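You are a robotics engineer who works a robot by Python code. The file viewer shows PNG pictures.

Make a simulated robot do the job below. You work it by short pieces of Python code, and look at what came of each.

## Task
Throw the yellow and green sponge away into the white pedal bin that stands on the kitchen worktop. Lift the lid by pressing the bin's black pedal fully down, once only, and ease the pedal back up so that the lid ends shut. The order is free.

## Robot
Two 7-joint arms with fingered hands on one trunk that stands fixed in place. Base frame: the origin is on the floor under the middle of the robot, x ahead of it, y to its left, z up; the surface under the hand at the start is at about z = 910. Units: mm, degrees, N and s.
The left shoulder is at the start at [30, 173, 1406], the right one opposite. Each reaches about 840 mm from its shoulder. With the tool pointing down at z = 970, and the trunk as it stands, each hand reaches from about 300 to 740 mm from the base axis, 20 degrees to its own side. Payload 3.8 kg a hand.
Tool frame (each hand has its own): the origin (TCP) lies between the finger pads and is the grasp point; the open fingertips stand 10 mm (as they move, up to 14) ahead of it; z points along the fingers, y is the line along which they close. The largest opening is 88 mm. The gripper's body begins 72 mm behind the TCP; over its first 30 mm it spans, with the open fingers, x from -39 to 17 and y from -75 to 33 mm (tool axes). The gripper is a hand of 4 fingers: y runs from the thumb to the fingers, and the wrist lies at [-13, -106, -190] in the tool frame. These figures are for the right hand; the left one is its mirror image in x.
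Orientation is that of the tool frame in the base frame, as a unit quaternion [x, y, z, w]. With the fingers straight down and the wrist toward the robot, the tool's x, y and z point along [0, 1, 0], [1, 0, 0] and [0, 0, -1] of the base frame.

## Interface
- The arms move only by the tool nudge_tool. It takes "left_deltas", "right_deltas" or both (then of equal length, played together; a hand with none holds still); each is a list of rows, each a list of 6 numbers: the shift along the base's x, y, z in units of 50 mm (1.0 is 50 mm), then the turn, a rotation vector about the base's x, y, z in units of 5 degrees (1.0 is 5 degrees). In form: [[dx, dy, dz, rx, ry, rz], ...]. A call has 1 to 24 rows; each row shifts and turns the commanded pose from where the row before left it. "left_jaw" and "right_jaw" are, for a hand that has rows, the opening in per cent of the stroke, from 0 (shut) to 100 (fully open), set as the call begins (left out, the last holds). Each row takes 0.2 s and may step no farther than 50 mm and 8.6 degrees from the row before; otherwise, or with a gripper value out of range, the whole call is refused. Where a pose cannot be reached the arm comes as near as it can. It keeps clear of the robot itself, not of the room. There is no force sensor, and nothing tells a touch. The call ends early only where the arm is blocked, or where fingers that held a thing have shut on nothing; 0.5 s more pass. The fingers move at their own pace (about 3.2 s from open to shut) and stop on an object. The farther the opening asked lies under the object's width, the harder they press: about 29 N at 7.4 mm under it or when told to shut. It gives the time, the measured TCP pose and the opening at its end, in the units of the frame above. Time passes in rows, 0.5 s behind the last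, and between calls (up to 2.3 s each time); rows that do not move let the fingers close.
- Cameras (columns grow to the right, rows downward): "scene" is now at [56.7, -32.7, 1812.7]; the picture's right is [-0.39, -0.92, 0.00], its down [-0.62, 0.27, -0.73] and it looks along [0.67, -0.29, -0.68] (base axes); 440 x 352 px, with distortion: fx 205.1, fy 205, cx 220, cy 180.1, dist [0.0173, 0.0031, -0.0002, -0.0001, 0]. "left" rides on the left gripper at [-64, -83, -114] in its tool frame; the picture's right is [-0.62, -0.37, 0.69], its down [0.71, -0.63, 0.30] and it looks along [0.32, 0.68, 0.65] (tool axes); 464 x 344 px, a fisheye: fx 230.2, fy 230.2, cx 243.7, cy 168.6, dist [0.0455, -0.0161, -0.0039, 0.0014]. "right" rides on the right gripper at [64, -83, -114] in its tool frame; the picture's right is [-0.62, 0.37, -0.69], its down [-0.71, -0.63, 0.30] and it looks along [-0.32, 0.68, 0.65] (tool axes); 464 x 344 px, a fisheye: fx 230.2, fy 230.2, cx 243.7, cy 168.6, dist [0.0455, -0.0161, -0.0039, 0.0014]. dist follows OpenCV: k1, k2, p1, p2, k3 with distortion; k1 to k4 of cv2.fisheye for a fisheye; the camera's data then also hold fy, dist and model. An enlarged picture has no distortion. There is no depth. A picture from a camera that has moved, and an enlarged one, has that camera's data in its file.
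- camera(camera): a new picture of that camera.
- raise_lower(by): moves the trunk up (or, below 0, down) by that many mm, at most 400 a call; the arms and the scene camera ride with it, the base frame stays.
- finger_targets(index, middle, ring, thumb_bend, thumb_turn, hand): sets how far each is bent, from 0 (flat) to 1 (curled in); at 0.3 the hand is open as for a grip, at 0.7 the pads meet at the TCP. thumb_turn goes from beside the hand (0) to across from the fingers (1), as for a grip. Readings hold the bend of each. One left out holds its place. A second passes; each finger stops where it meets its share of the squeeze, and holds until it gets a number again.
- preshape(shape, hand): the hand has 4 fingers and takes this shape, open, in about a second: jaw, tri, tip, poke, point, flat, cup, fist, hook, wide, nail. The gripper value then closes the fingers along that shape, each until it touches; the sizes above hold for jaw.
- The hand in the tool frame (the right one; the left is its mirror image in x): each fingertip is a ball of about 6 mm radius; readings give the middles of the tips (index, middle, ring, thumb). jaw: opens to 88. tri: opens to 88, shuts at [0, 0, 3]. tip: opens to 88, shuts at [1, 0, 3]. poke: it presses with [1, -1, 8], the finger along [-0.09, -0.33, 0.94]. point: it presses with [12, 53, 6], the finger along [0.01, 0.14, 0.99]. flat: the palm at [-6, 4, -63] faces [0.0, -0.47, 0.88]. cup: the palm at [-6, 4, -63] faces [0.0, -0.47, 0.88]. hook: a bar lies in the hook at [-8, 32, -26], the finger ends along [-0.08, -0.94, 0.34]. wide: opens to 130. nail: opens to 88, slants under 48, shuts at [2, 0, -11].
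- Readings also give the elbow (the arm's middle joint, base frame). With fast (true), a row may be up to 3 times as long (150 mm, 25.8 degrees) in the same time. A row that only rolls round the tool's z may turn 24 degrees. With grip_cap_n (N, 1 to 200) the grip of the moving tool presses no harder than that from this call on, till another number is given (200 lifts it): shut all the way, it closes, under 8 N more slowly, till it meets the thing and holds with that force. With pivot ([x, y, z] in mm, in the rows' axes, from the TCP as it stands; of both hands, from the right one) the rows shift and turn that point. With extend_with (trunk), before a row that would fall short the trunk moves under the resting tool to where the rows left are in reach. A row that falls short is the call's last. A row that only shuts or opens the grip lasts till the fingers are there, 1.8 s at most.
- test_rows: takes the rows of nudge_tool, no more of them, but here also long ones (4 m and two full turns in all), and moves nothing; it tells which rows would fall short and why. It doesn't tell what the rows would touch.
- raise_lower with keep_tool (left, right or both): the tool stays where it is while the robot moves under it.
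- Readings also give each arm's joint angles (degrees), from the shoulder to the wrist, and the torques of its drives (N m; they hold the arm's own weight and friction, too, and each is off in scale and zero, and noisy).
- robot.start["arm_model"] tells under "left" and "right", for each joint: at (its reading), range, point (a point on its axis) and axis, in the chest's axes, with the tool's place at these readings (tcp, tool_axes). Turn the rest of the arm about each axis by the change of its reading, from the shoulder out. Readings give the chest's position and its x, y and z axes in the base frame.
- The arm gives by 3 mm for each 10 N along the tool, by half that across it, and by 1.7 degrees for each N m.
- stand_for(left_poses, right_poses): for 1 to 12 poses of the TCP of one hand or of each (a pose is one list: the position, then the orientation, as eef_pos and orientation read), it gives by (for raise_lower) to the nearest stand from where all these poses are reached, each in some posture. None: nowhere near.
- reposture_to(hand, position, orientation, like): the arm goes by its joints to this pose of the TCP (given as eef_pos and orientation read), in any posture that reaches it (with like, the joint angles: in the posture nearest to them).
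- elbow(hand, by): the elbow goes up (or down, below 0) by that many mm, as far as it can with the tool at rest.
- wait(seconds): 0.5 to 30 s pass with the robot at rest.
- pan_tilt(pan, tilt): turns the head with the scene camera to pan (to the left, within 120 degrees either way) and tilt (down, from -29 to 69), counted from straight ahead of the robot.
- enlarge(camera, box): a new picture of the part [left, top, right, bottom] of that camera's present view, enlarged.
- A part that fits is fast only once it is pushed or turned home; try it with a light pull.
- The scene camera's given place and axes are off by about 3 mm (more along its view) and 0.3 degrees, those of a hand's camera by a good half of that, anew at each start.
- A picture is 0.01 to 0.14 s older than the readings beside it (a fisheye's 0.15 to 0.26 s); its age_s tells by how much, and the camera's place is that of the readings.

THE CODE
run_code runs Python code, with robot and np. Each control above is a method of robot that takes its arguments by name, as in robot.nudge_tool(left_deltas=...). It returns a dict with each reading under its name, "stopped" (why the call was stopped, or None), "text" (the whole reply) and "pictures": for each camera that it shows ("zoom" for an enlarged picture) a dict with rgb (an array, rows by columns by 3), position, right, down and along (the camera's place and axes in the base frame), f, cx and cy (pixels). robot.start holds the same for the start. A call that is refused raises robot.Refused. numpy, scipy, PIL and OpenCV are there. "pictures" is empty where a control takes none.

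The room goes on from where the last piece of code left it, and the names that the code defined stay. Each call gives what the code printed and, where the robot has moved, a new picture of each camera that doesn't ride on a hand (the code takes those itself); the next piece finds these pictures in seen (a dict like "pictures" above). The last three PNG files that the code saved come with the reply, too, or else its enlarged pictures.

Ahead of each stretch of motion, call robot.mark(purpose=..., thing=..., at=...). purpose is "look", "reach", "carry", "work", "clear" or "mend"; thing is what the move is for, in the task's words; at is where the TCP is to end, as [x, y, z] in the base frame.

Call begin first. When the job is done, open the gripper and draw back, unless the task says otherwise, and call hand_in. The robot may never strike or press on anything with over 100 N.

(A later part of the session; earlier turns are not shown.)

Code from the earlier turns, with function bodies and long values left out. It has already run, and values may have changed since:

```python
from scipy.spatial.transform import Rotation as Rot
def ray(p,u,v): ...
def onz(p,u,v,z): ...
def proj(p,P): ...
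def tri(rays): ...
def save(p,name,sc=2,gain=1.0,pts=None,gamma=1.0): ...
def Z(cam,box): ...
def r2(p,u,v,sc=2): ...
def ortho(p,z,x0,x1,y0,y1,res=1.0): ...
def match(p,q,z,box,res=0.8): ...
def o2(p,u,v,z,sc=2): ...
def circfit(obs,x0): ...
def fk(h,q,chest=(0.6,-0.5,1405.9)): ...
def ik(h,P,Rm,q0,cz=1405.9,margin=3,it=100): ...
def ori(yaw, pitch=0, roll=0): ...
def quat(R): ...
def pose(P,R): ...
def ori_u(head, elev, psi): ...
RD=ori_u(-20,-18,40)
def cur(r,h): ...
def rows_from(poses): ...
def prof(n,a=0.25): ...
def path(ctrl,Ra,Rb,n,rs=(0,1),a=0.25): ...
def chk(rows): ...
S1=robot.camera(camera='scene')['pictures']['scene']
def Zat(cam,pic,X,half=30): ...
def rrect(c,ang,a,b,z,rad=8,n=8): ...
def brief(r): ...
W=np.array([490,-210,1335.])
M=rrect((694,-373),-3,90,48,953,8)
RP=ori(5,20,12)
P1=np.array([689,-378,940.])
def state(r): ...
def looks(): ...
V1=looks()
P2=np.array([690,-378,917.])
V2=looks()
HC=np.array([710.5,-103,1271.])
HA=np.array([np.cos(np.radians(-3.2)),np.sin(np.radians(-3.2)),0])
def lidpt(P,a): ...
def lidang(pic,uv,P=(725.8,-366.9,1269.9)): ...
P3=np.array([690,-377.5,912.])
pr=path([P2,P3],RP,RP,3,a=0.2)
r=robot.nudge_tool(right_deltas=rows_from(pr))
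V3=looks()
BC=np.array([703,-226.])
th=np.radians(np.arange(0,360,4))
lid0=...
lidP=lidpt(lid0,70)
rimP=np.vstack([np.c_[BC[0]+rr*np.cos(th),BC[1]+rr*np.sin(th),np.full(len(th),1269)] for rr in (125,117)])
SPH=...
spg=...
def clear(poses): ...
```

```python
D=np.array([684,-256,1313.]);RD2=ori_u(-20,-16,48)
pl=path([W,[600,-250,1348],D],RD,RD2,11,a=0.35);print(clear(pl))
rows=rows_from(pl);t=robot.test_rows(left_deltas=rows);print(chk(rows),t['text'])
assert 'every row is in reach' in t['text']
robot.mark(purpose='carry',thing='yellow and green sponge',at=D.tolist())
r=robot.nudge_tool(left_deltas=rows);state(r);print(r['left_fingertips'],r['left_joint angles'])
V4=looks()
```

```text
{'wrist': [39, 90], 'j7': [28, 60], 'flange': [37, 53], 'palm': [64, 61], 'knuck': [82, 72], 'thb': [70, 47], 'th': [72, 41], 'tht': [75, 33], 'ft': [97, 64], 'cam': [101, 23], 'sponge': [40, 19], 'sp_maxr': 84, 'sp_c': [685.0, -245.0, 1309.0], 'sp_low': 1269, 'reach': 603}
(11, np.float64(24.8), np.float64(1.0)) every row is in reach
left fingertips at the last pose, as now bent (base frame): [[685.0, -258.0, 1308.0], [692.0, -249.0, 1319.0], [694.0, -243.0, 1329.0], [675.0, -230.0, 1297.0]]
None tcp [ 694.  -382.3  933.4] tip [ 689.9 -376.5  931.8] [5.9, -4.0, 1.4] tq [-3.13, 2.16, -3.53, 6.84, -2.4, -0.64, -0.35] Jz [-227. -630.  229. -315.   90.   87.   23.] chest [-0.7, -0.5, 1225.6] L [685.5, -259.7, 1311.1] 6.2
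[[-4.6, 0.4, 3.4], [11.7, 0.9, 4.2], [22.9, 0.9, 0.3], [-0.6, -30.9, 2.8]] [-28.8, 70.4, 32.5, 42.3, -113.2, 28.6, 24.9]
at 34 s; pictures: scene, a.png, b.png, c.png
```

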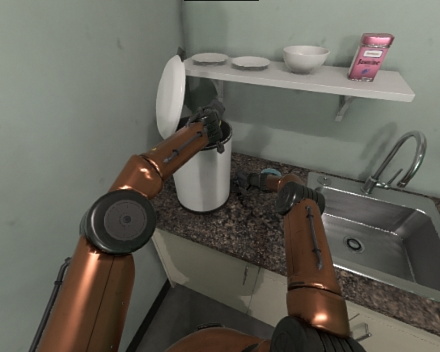

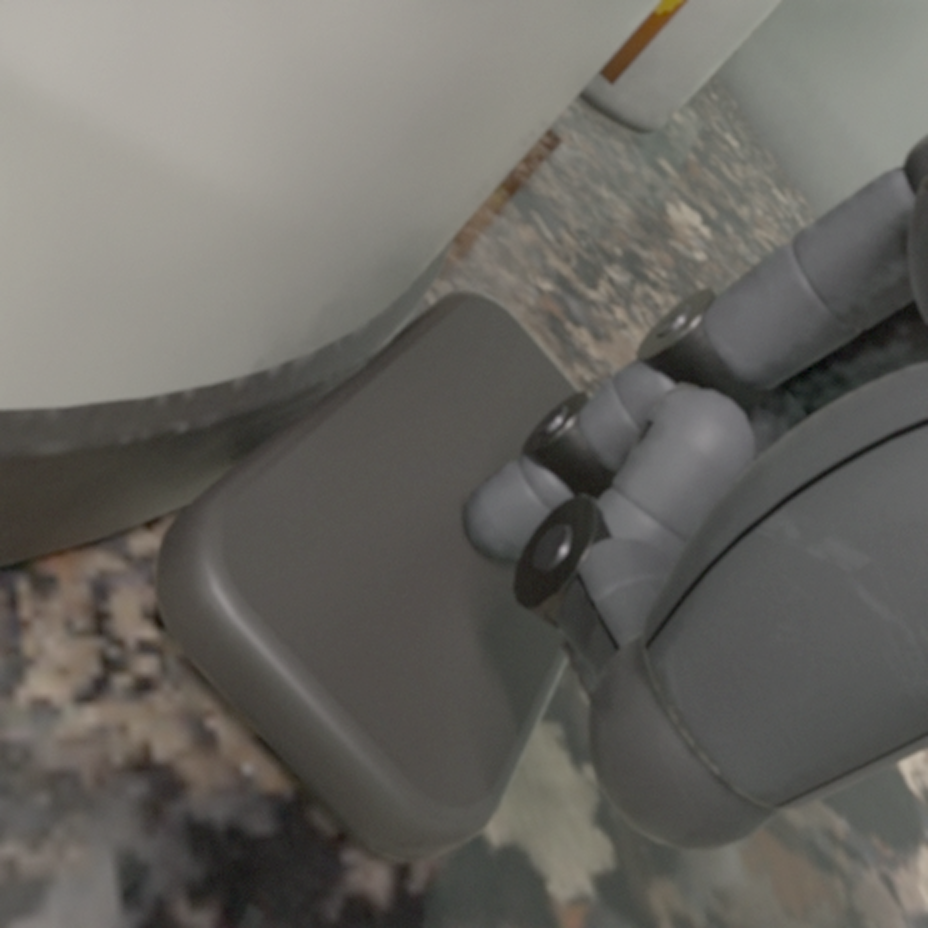

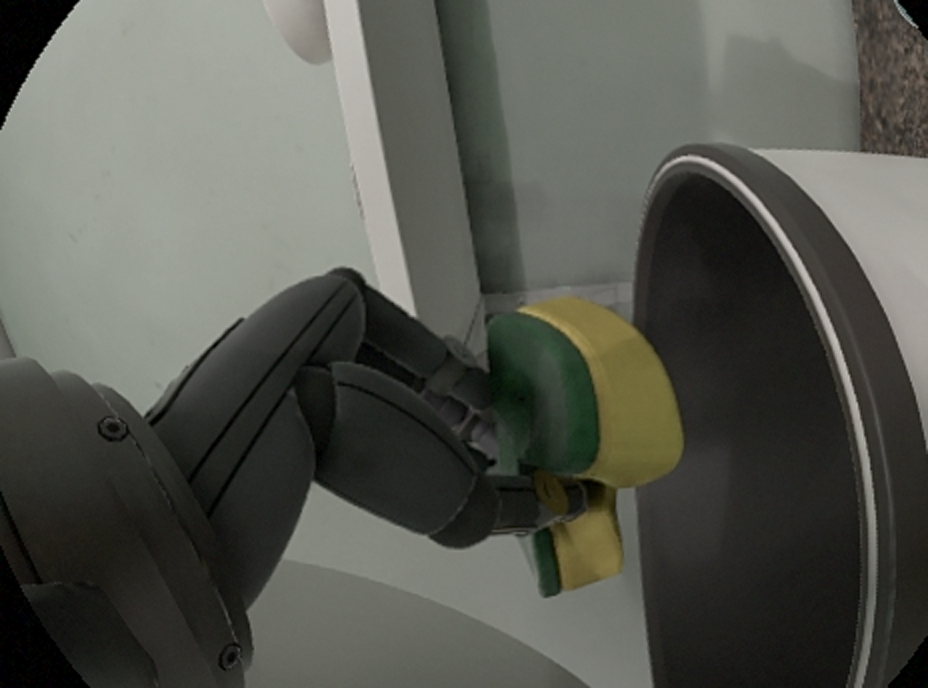

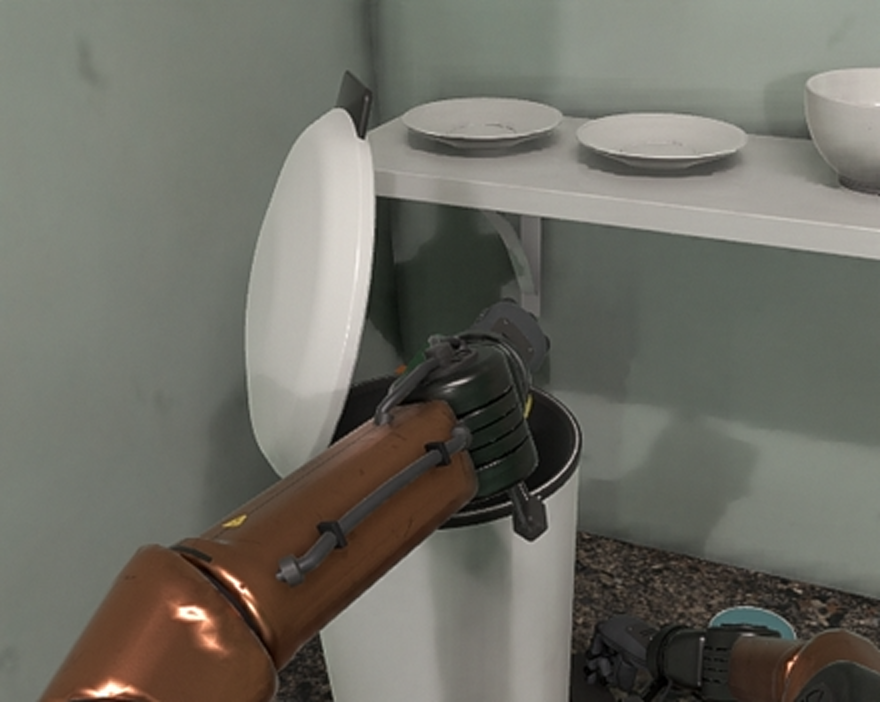

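```python
robot.mark(purpose='clear',thing='yellow and green sponge',at=D.tolist())
r=robot.nudge_tool(left_deltas=[[0]*6],left_jaw=100);state(r);print(r['time_s'],r['left_fingertips'])
V5=looks()
```

```text
None tcp [ 693.4 -377.9  931.7] tip [ 688.5 -375.7  929. ] [2.4, -5.3, 1.3] tq [1.08, -0.37, -5.21, 4.88, -2.22, -1.93, -0.55] Jz [-227. -631.  227. -316.   86.   85.   19.] chest [-2.0, 1.1, 1227.1] L [683.8, -256.3, 1312.0] 82.0
35.5 [[-4.9, 47.3, 3.5], [8.9, 49.9, 2.8], [22.9, 50.0, -0.7], [-0.5, -50.5, 1.0]]
at 39 s; pictures: scene, a.png, b.png, c.png
```

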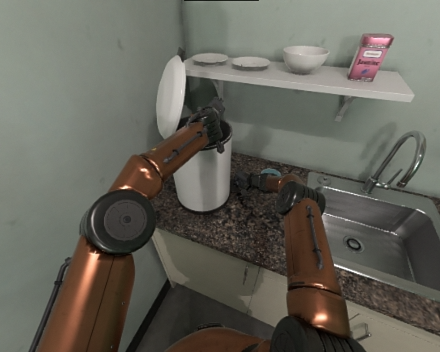

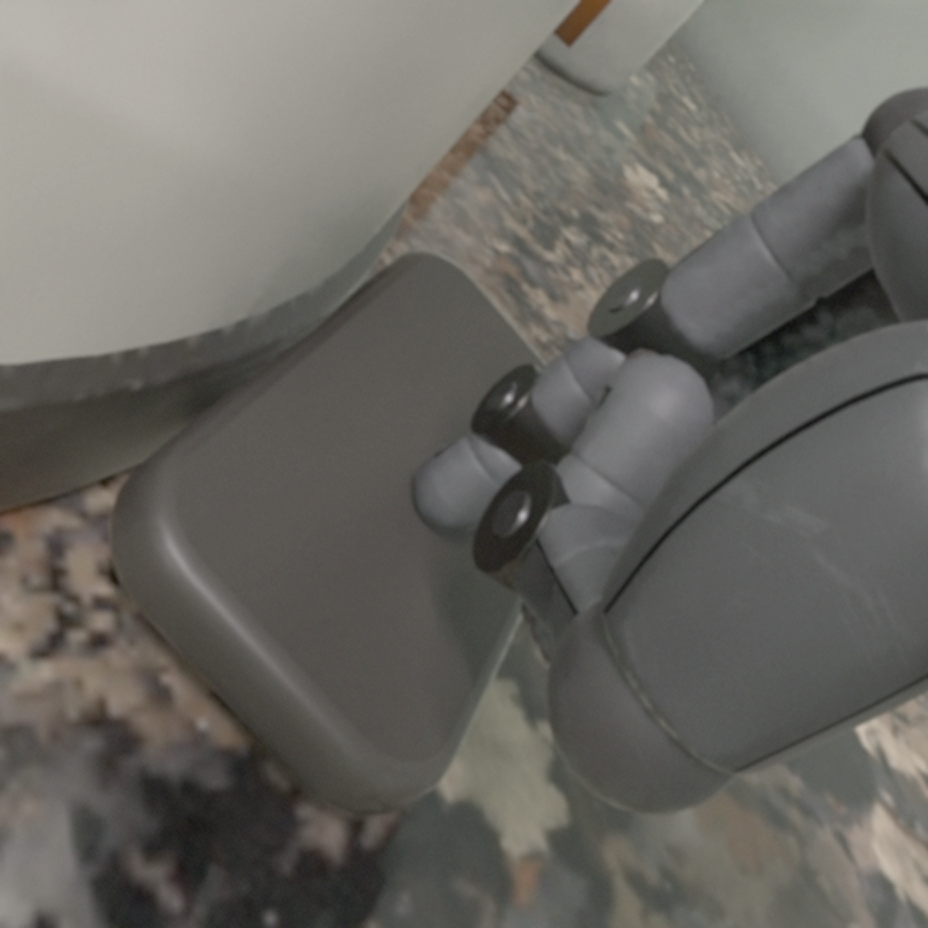

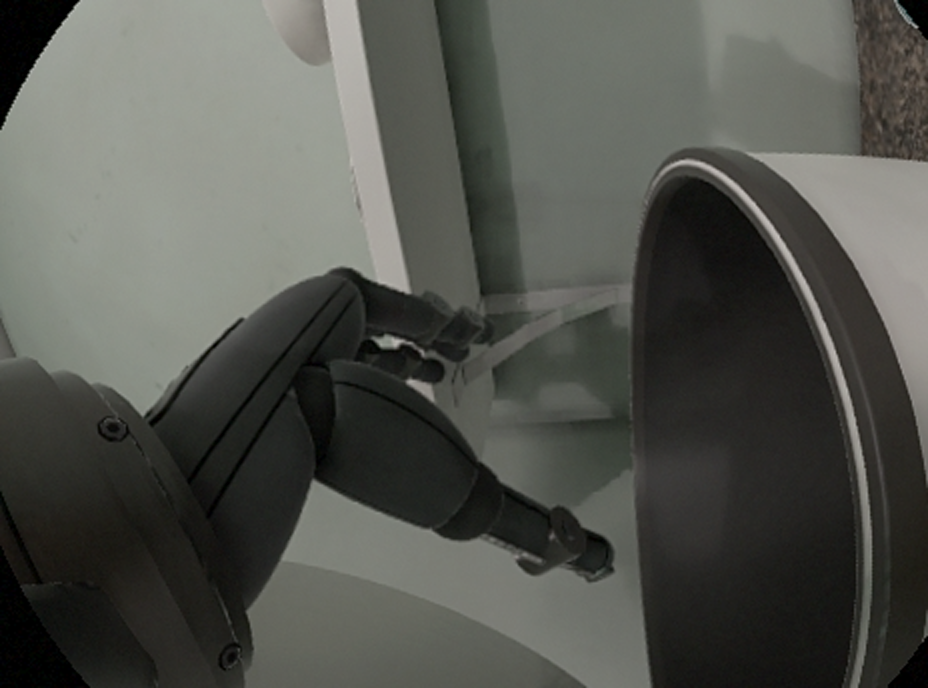

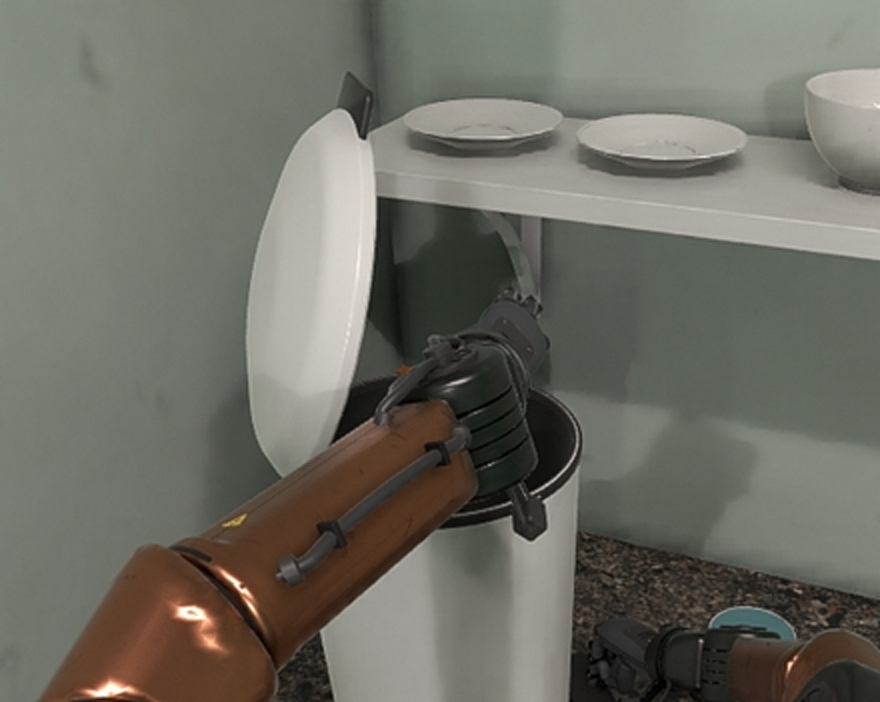

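```python
E=np.array([440,-150,1340.])
pl=path([D,[570,-245,1345],E],RD2,RD2,14,a=0.4);print(clear(pl))
rows=rows_from(pl);t=robot.test_rows(left_deltas=rows);print(chk(rows),t['text'])
assert 'every row is in reach' in t['text']
robot.mark(purpose='clear',thing='white pedal bin',at=E.tolist())
r=robot.nudge_tool(left_deltas=rows);state(r)
V6=looks()
```

```text
{'wrist': [39, 90], 'j7': [28, 60], 'flange': [37, 53], 'palm': [64, 61], 'knuck': [78, 71], 'thb': [69, 46], 'th': [68, 37], 'tht': [67, 30], 'ft': [83, 64], 'cam': [101, 23], 'sponge': [27, 13], 'sp_maxr': 334, 'sp_c': [441.0, -139.0, 1336.0], 'sp_low': 1296, 'reach': 377}
(14, np.float64(27.3), np.float64(0.0)) every row is in reach
left fingertips at the last pose, as now bent (base frame): [[458.0, -191.0, 1355.0], [465.0, -186.0, 1366.0], [468.0, -178.0, 1378.0], [422.0, -107.0, 1318.0]]
None tcp [ 691.5 -378.2  932.5] tip [ 687.8 -375.7  930.4] [2.6, -4.0, 1.3] tq [-0.76, -0.85, -4.02, 4.41, -1.93, -1.82, -0.51] Jz [-226. -630.  228. -315.   87.   86.   20.] chest [-2.0, 0.7, 1225.8] L [439.1, -149.9, 1339.5] 82.0
at 48 s; pictures: scene, a.png, b.png, c.png
```

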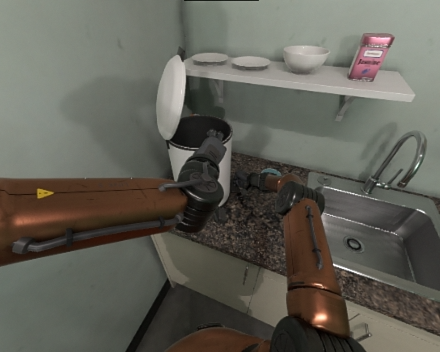

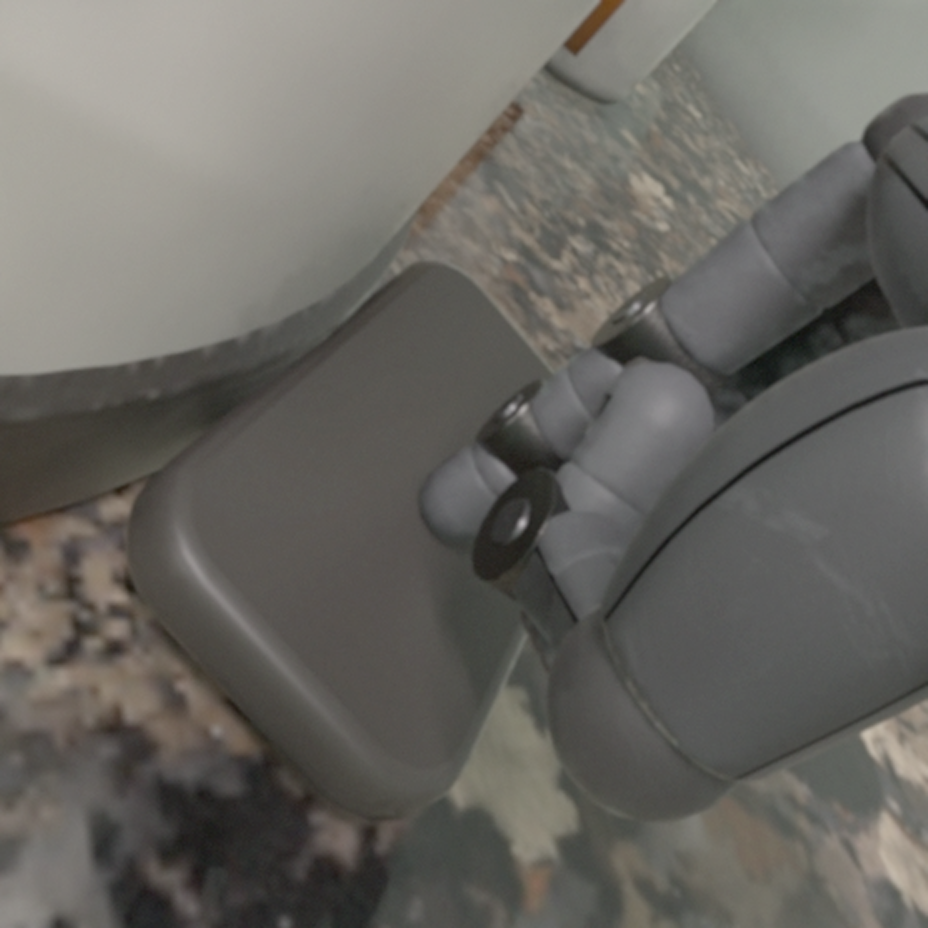

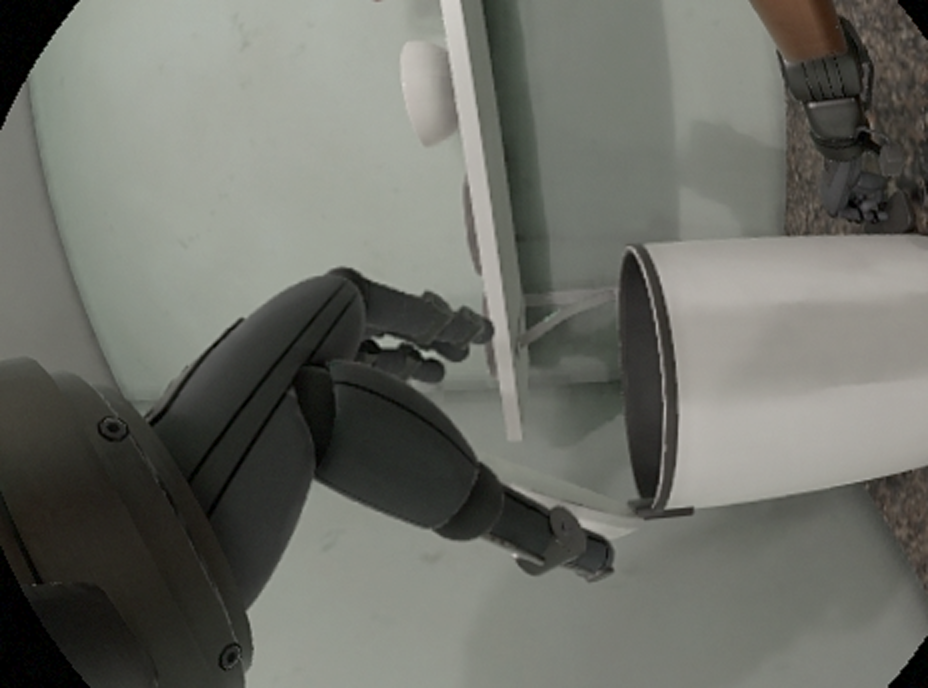

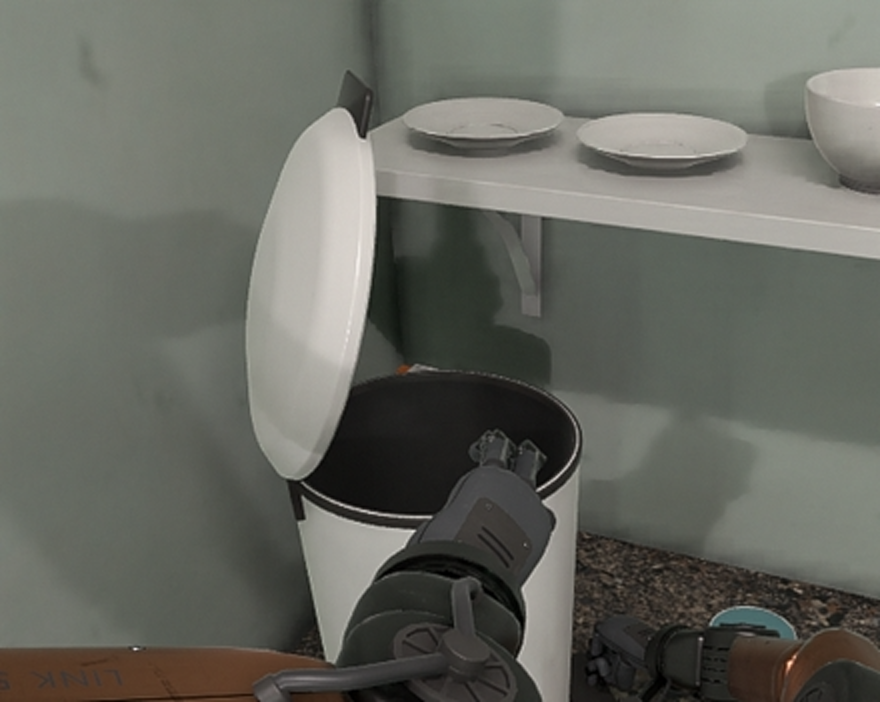

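```python
dz=[3,3.5,3,2.5,2]+[1.8]*19
rows=[[-1/24/50,0,d/50,0,0,0] for d in dz]
P4=P3+[-1,0,sum(dz)];print(P4)
robot.mark(purpose='work',thing="bin's black pedal",at=P4.tolist())
r=robot.nudge_tool(right_deltas=rows);state(r)
V7=looks()
```

```text
[ 689.  -377.5  960.2]
None tcp [ 689.5 -376.8  960.6] tip [ 682.7 -374.6  959.9] [3.1, -6.4, -1.0] tq [-5.97, -16.31, 1.99, -4.43, 0.27, 0.3, -0.05] Jz [-224. -630.  216. -321.   83.   79.   18.] chest [0.9, 0.5, 1227.3] L [443.9, -150.9, 1337.5] 82.0
at 56 s; pictures: scene, a.png, b.png, c.png
```

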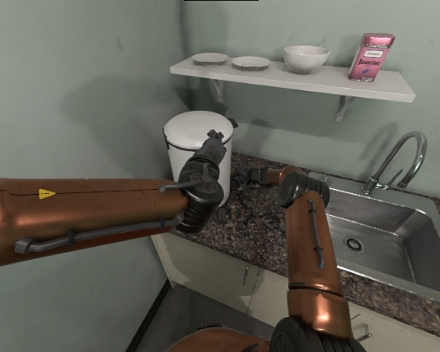

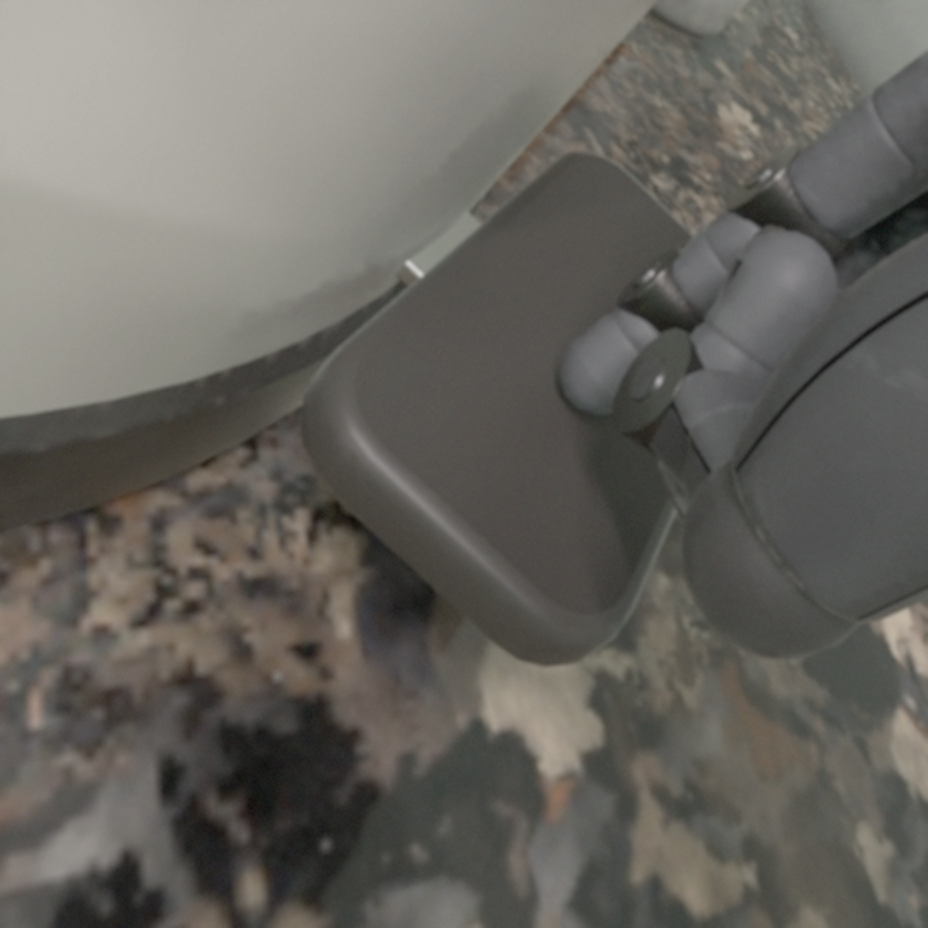

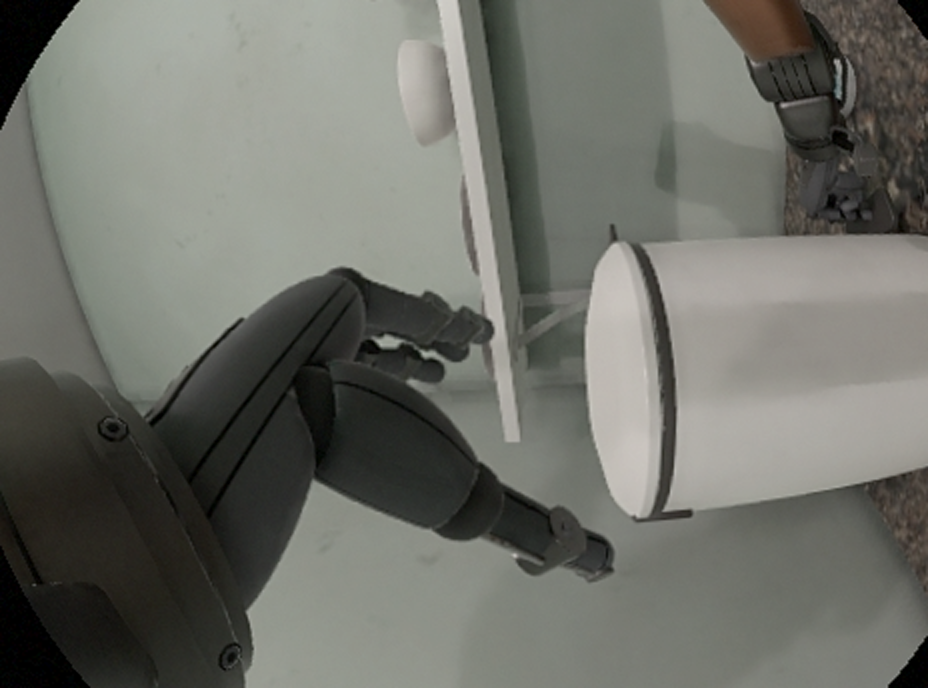

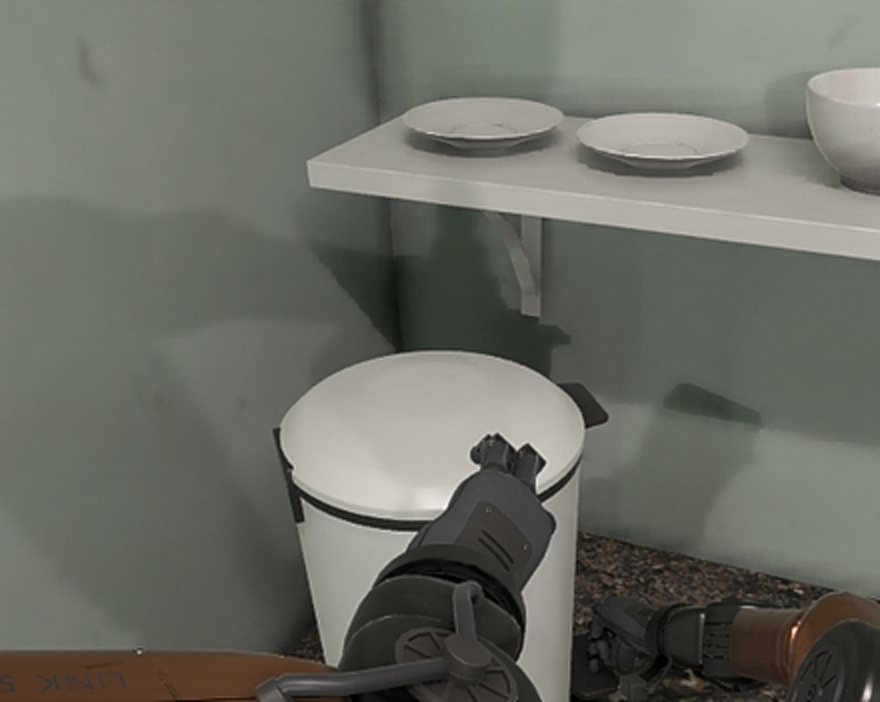

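```python
ER=np.array([510,-450,1130.])
pr=path([P4,P4+[-5,-15,90],ER],RP,RP,11,a=0.35)
rows=rows_from(pr);t=robot.test_rows(right_deltas=rows);print(chk(rows),t['text'])
assert 'every row is in reach' in t['text']
robot.mark(purpose='clear',thing="bin's black pedal",at=ER.tolist())
r=robot.nudge_tool(right_deltas=rows)
r=robot.preshape(shape='jaw',hand='right');print(r['right_eef_pos'],r['right_opening'],r['left_opening'],r['stopped'])
Rf=robot.camera(camera='right')['pictures']['right'];save(Rf,'a.png',2,gamma=0.7,pts=M)
Lf=robot.camera(camera='left')['pictures']['left'];save(Zat('left',Lf,[620,-226,1265],85),'b.png',2,gamma=0.8)
Sf=robot.camera(camera='scene')['pictures']['scene'];save(np.hstack([S1['rgb'],Sf['rgb']]),'c.png',2)
print(lidang(V7[2],(581,383)))
```

```text
(11, np.float64(32.7), np.float64(0.0)) every row is in reach
right fingertips at the last pose, as now bent (base frame): [[503.0, -448.0, 1132.0], [496.0, -466.0, 1165.0], [493.0, -481.0, 1169.0], [497.0, -453.0, 1163.0]]
[511.7, -450.6, 1131.4] 79.4 82.0 None
(np.float64(0.3), np.float64(1.1))
at 66 s; pictures: scene, a.png, b.png, c.png
```

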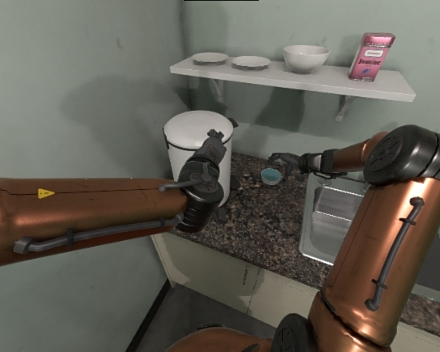

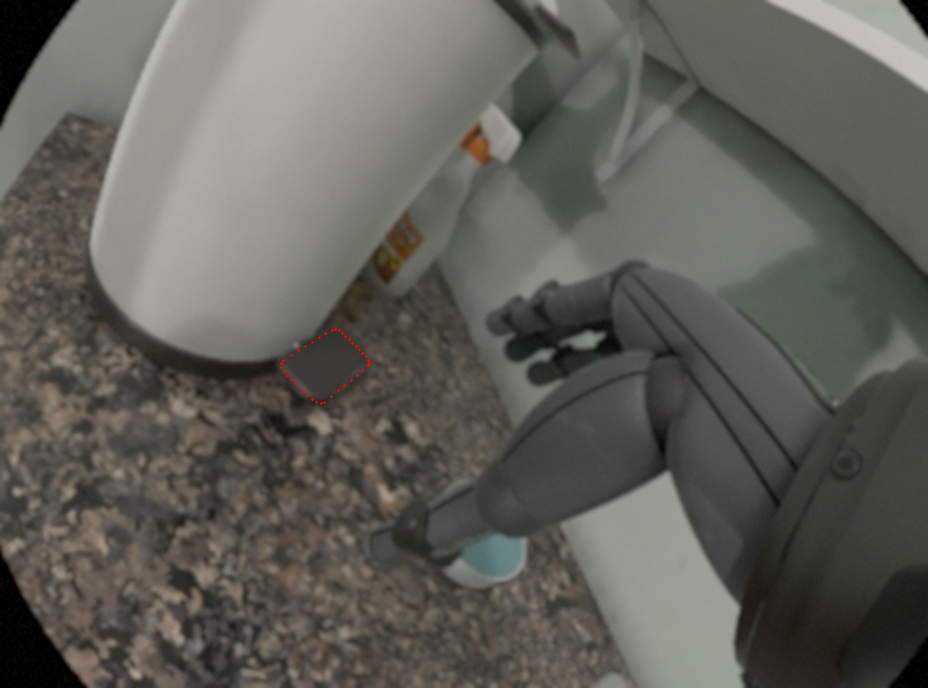

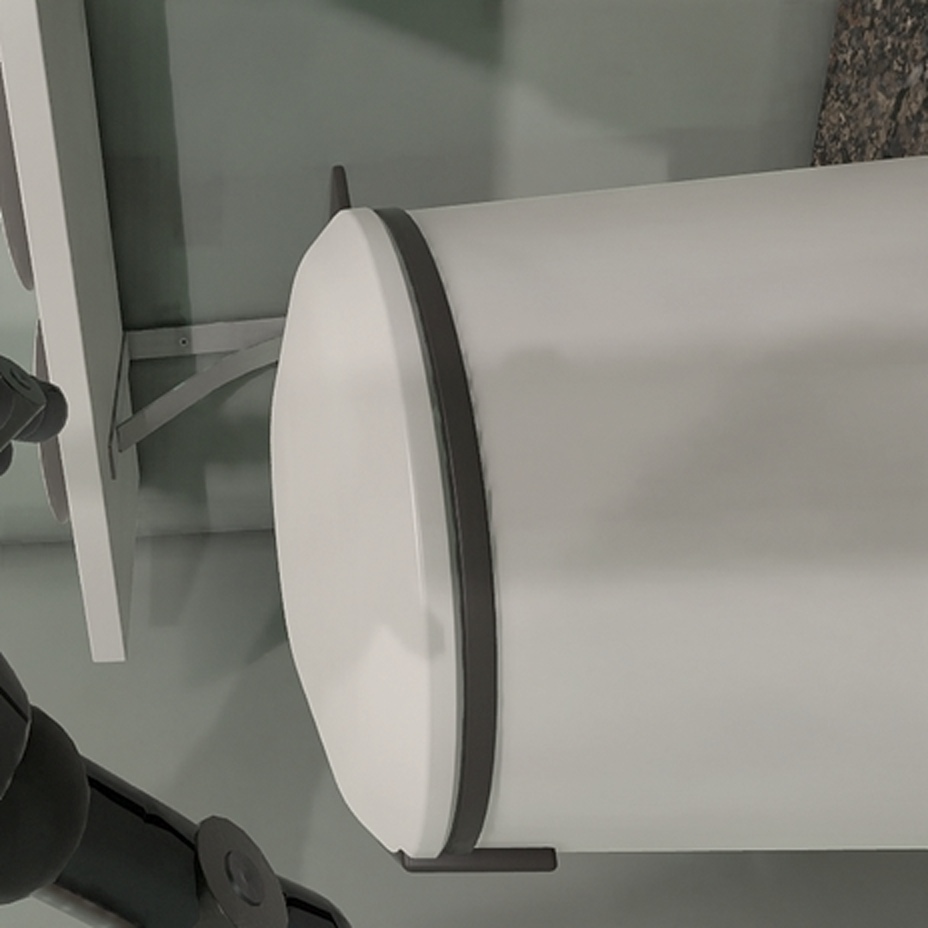

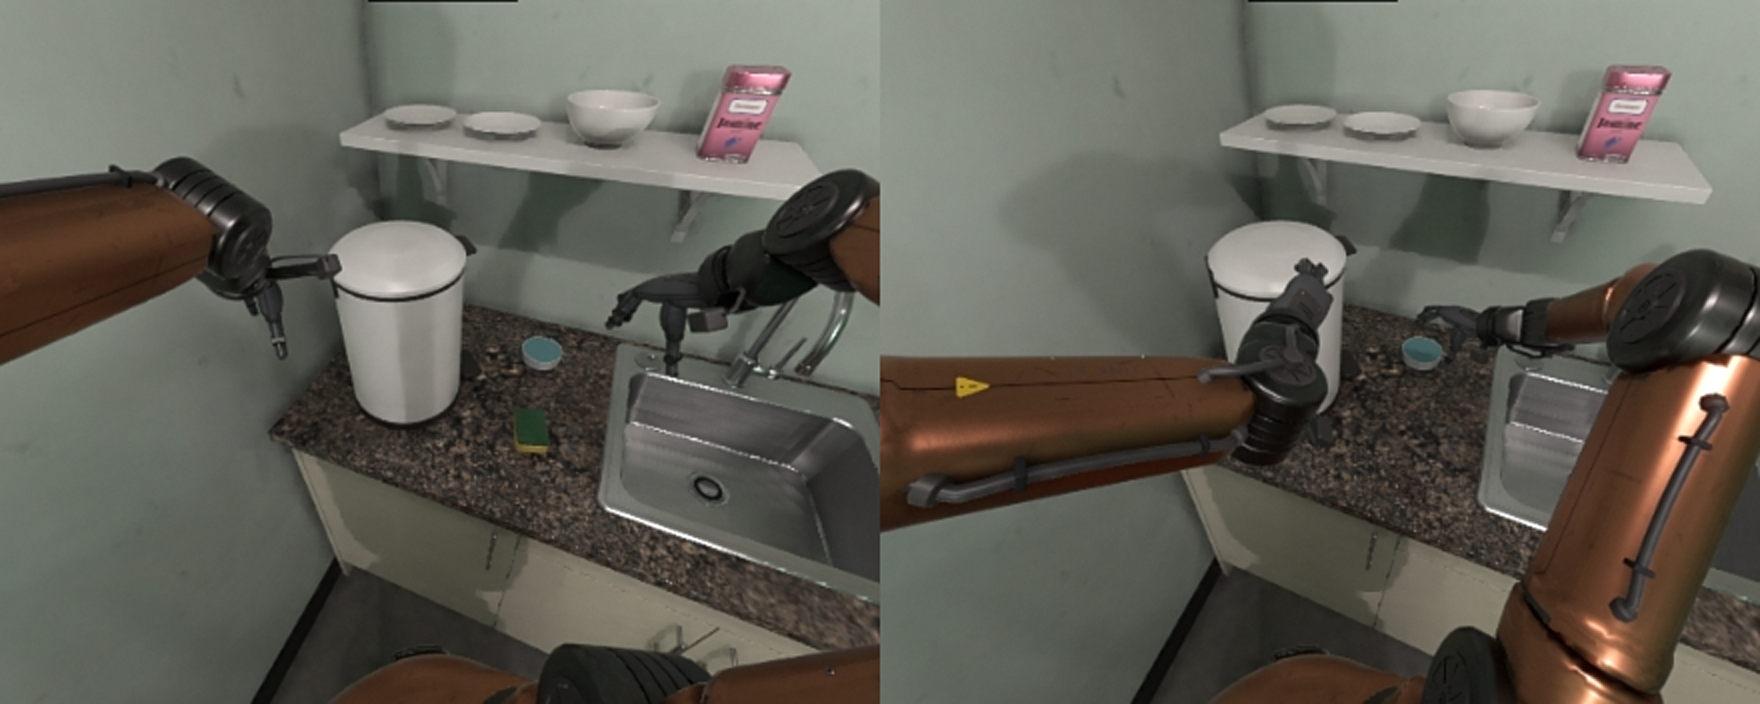

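Request:
hand_in()

```text
Handed in.
```

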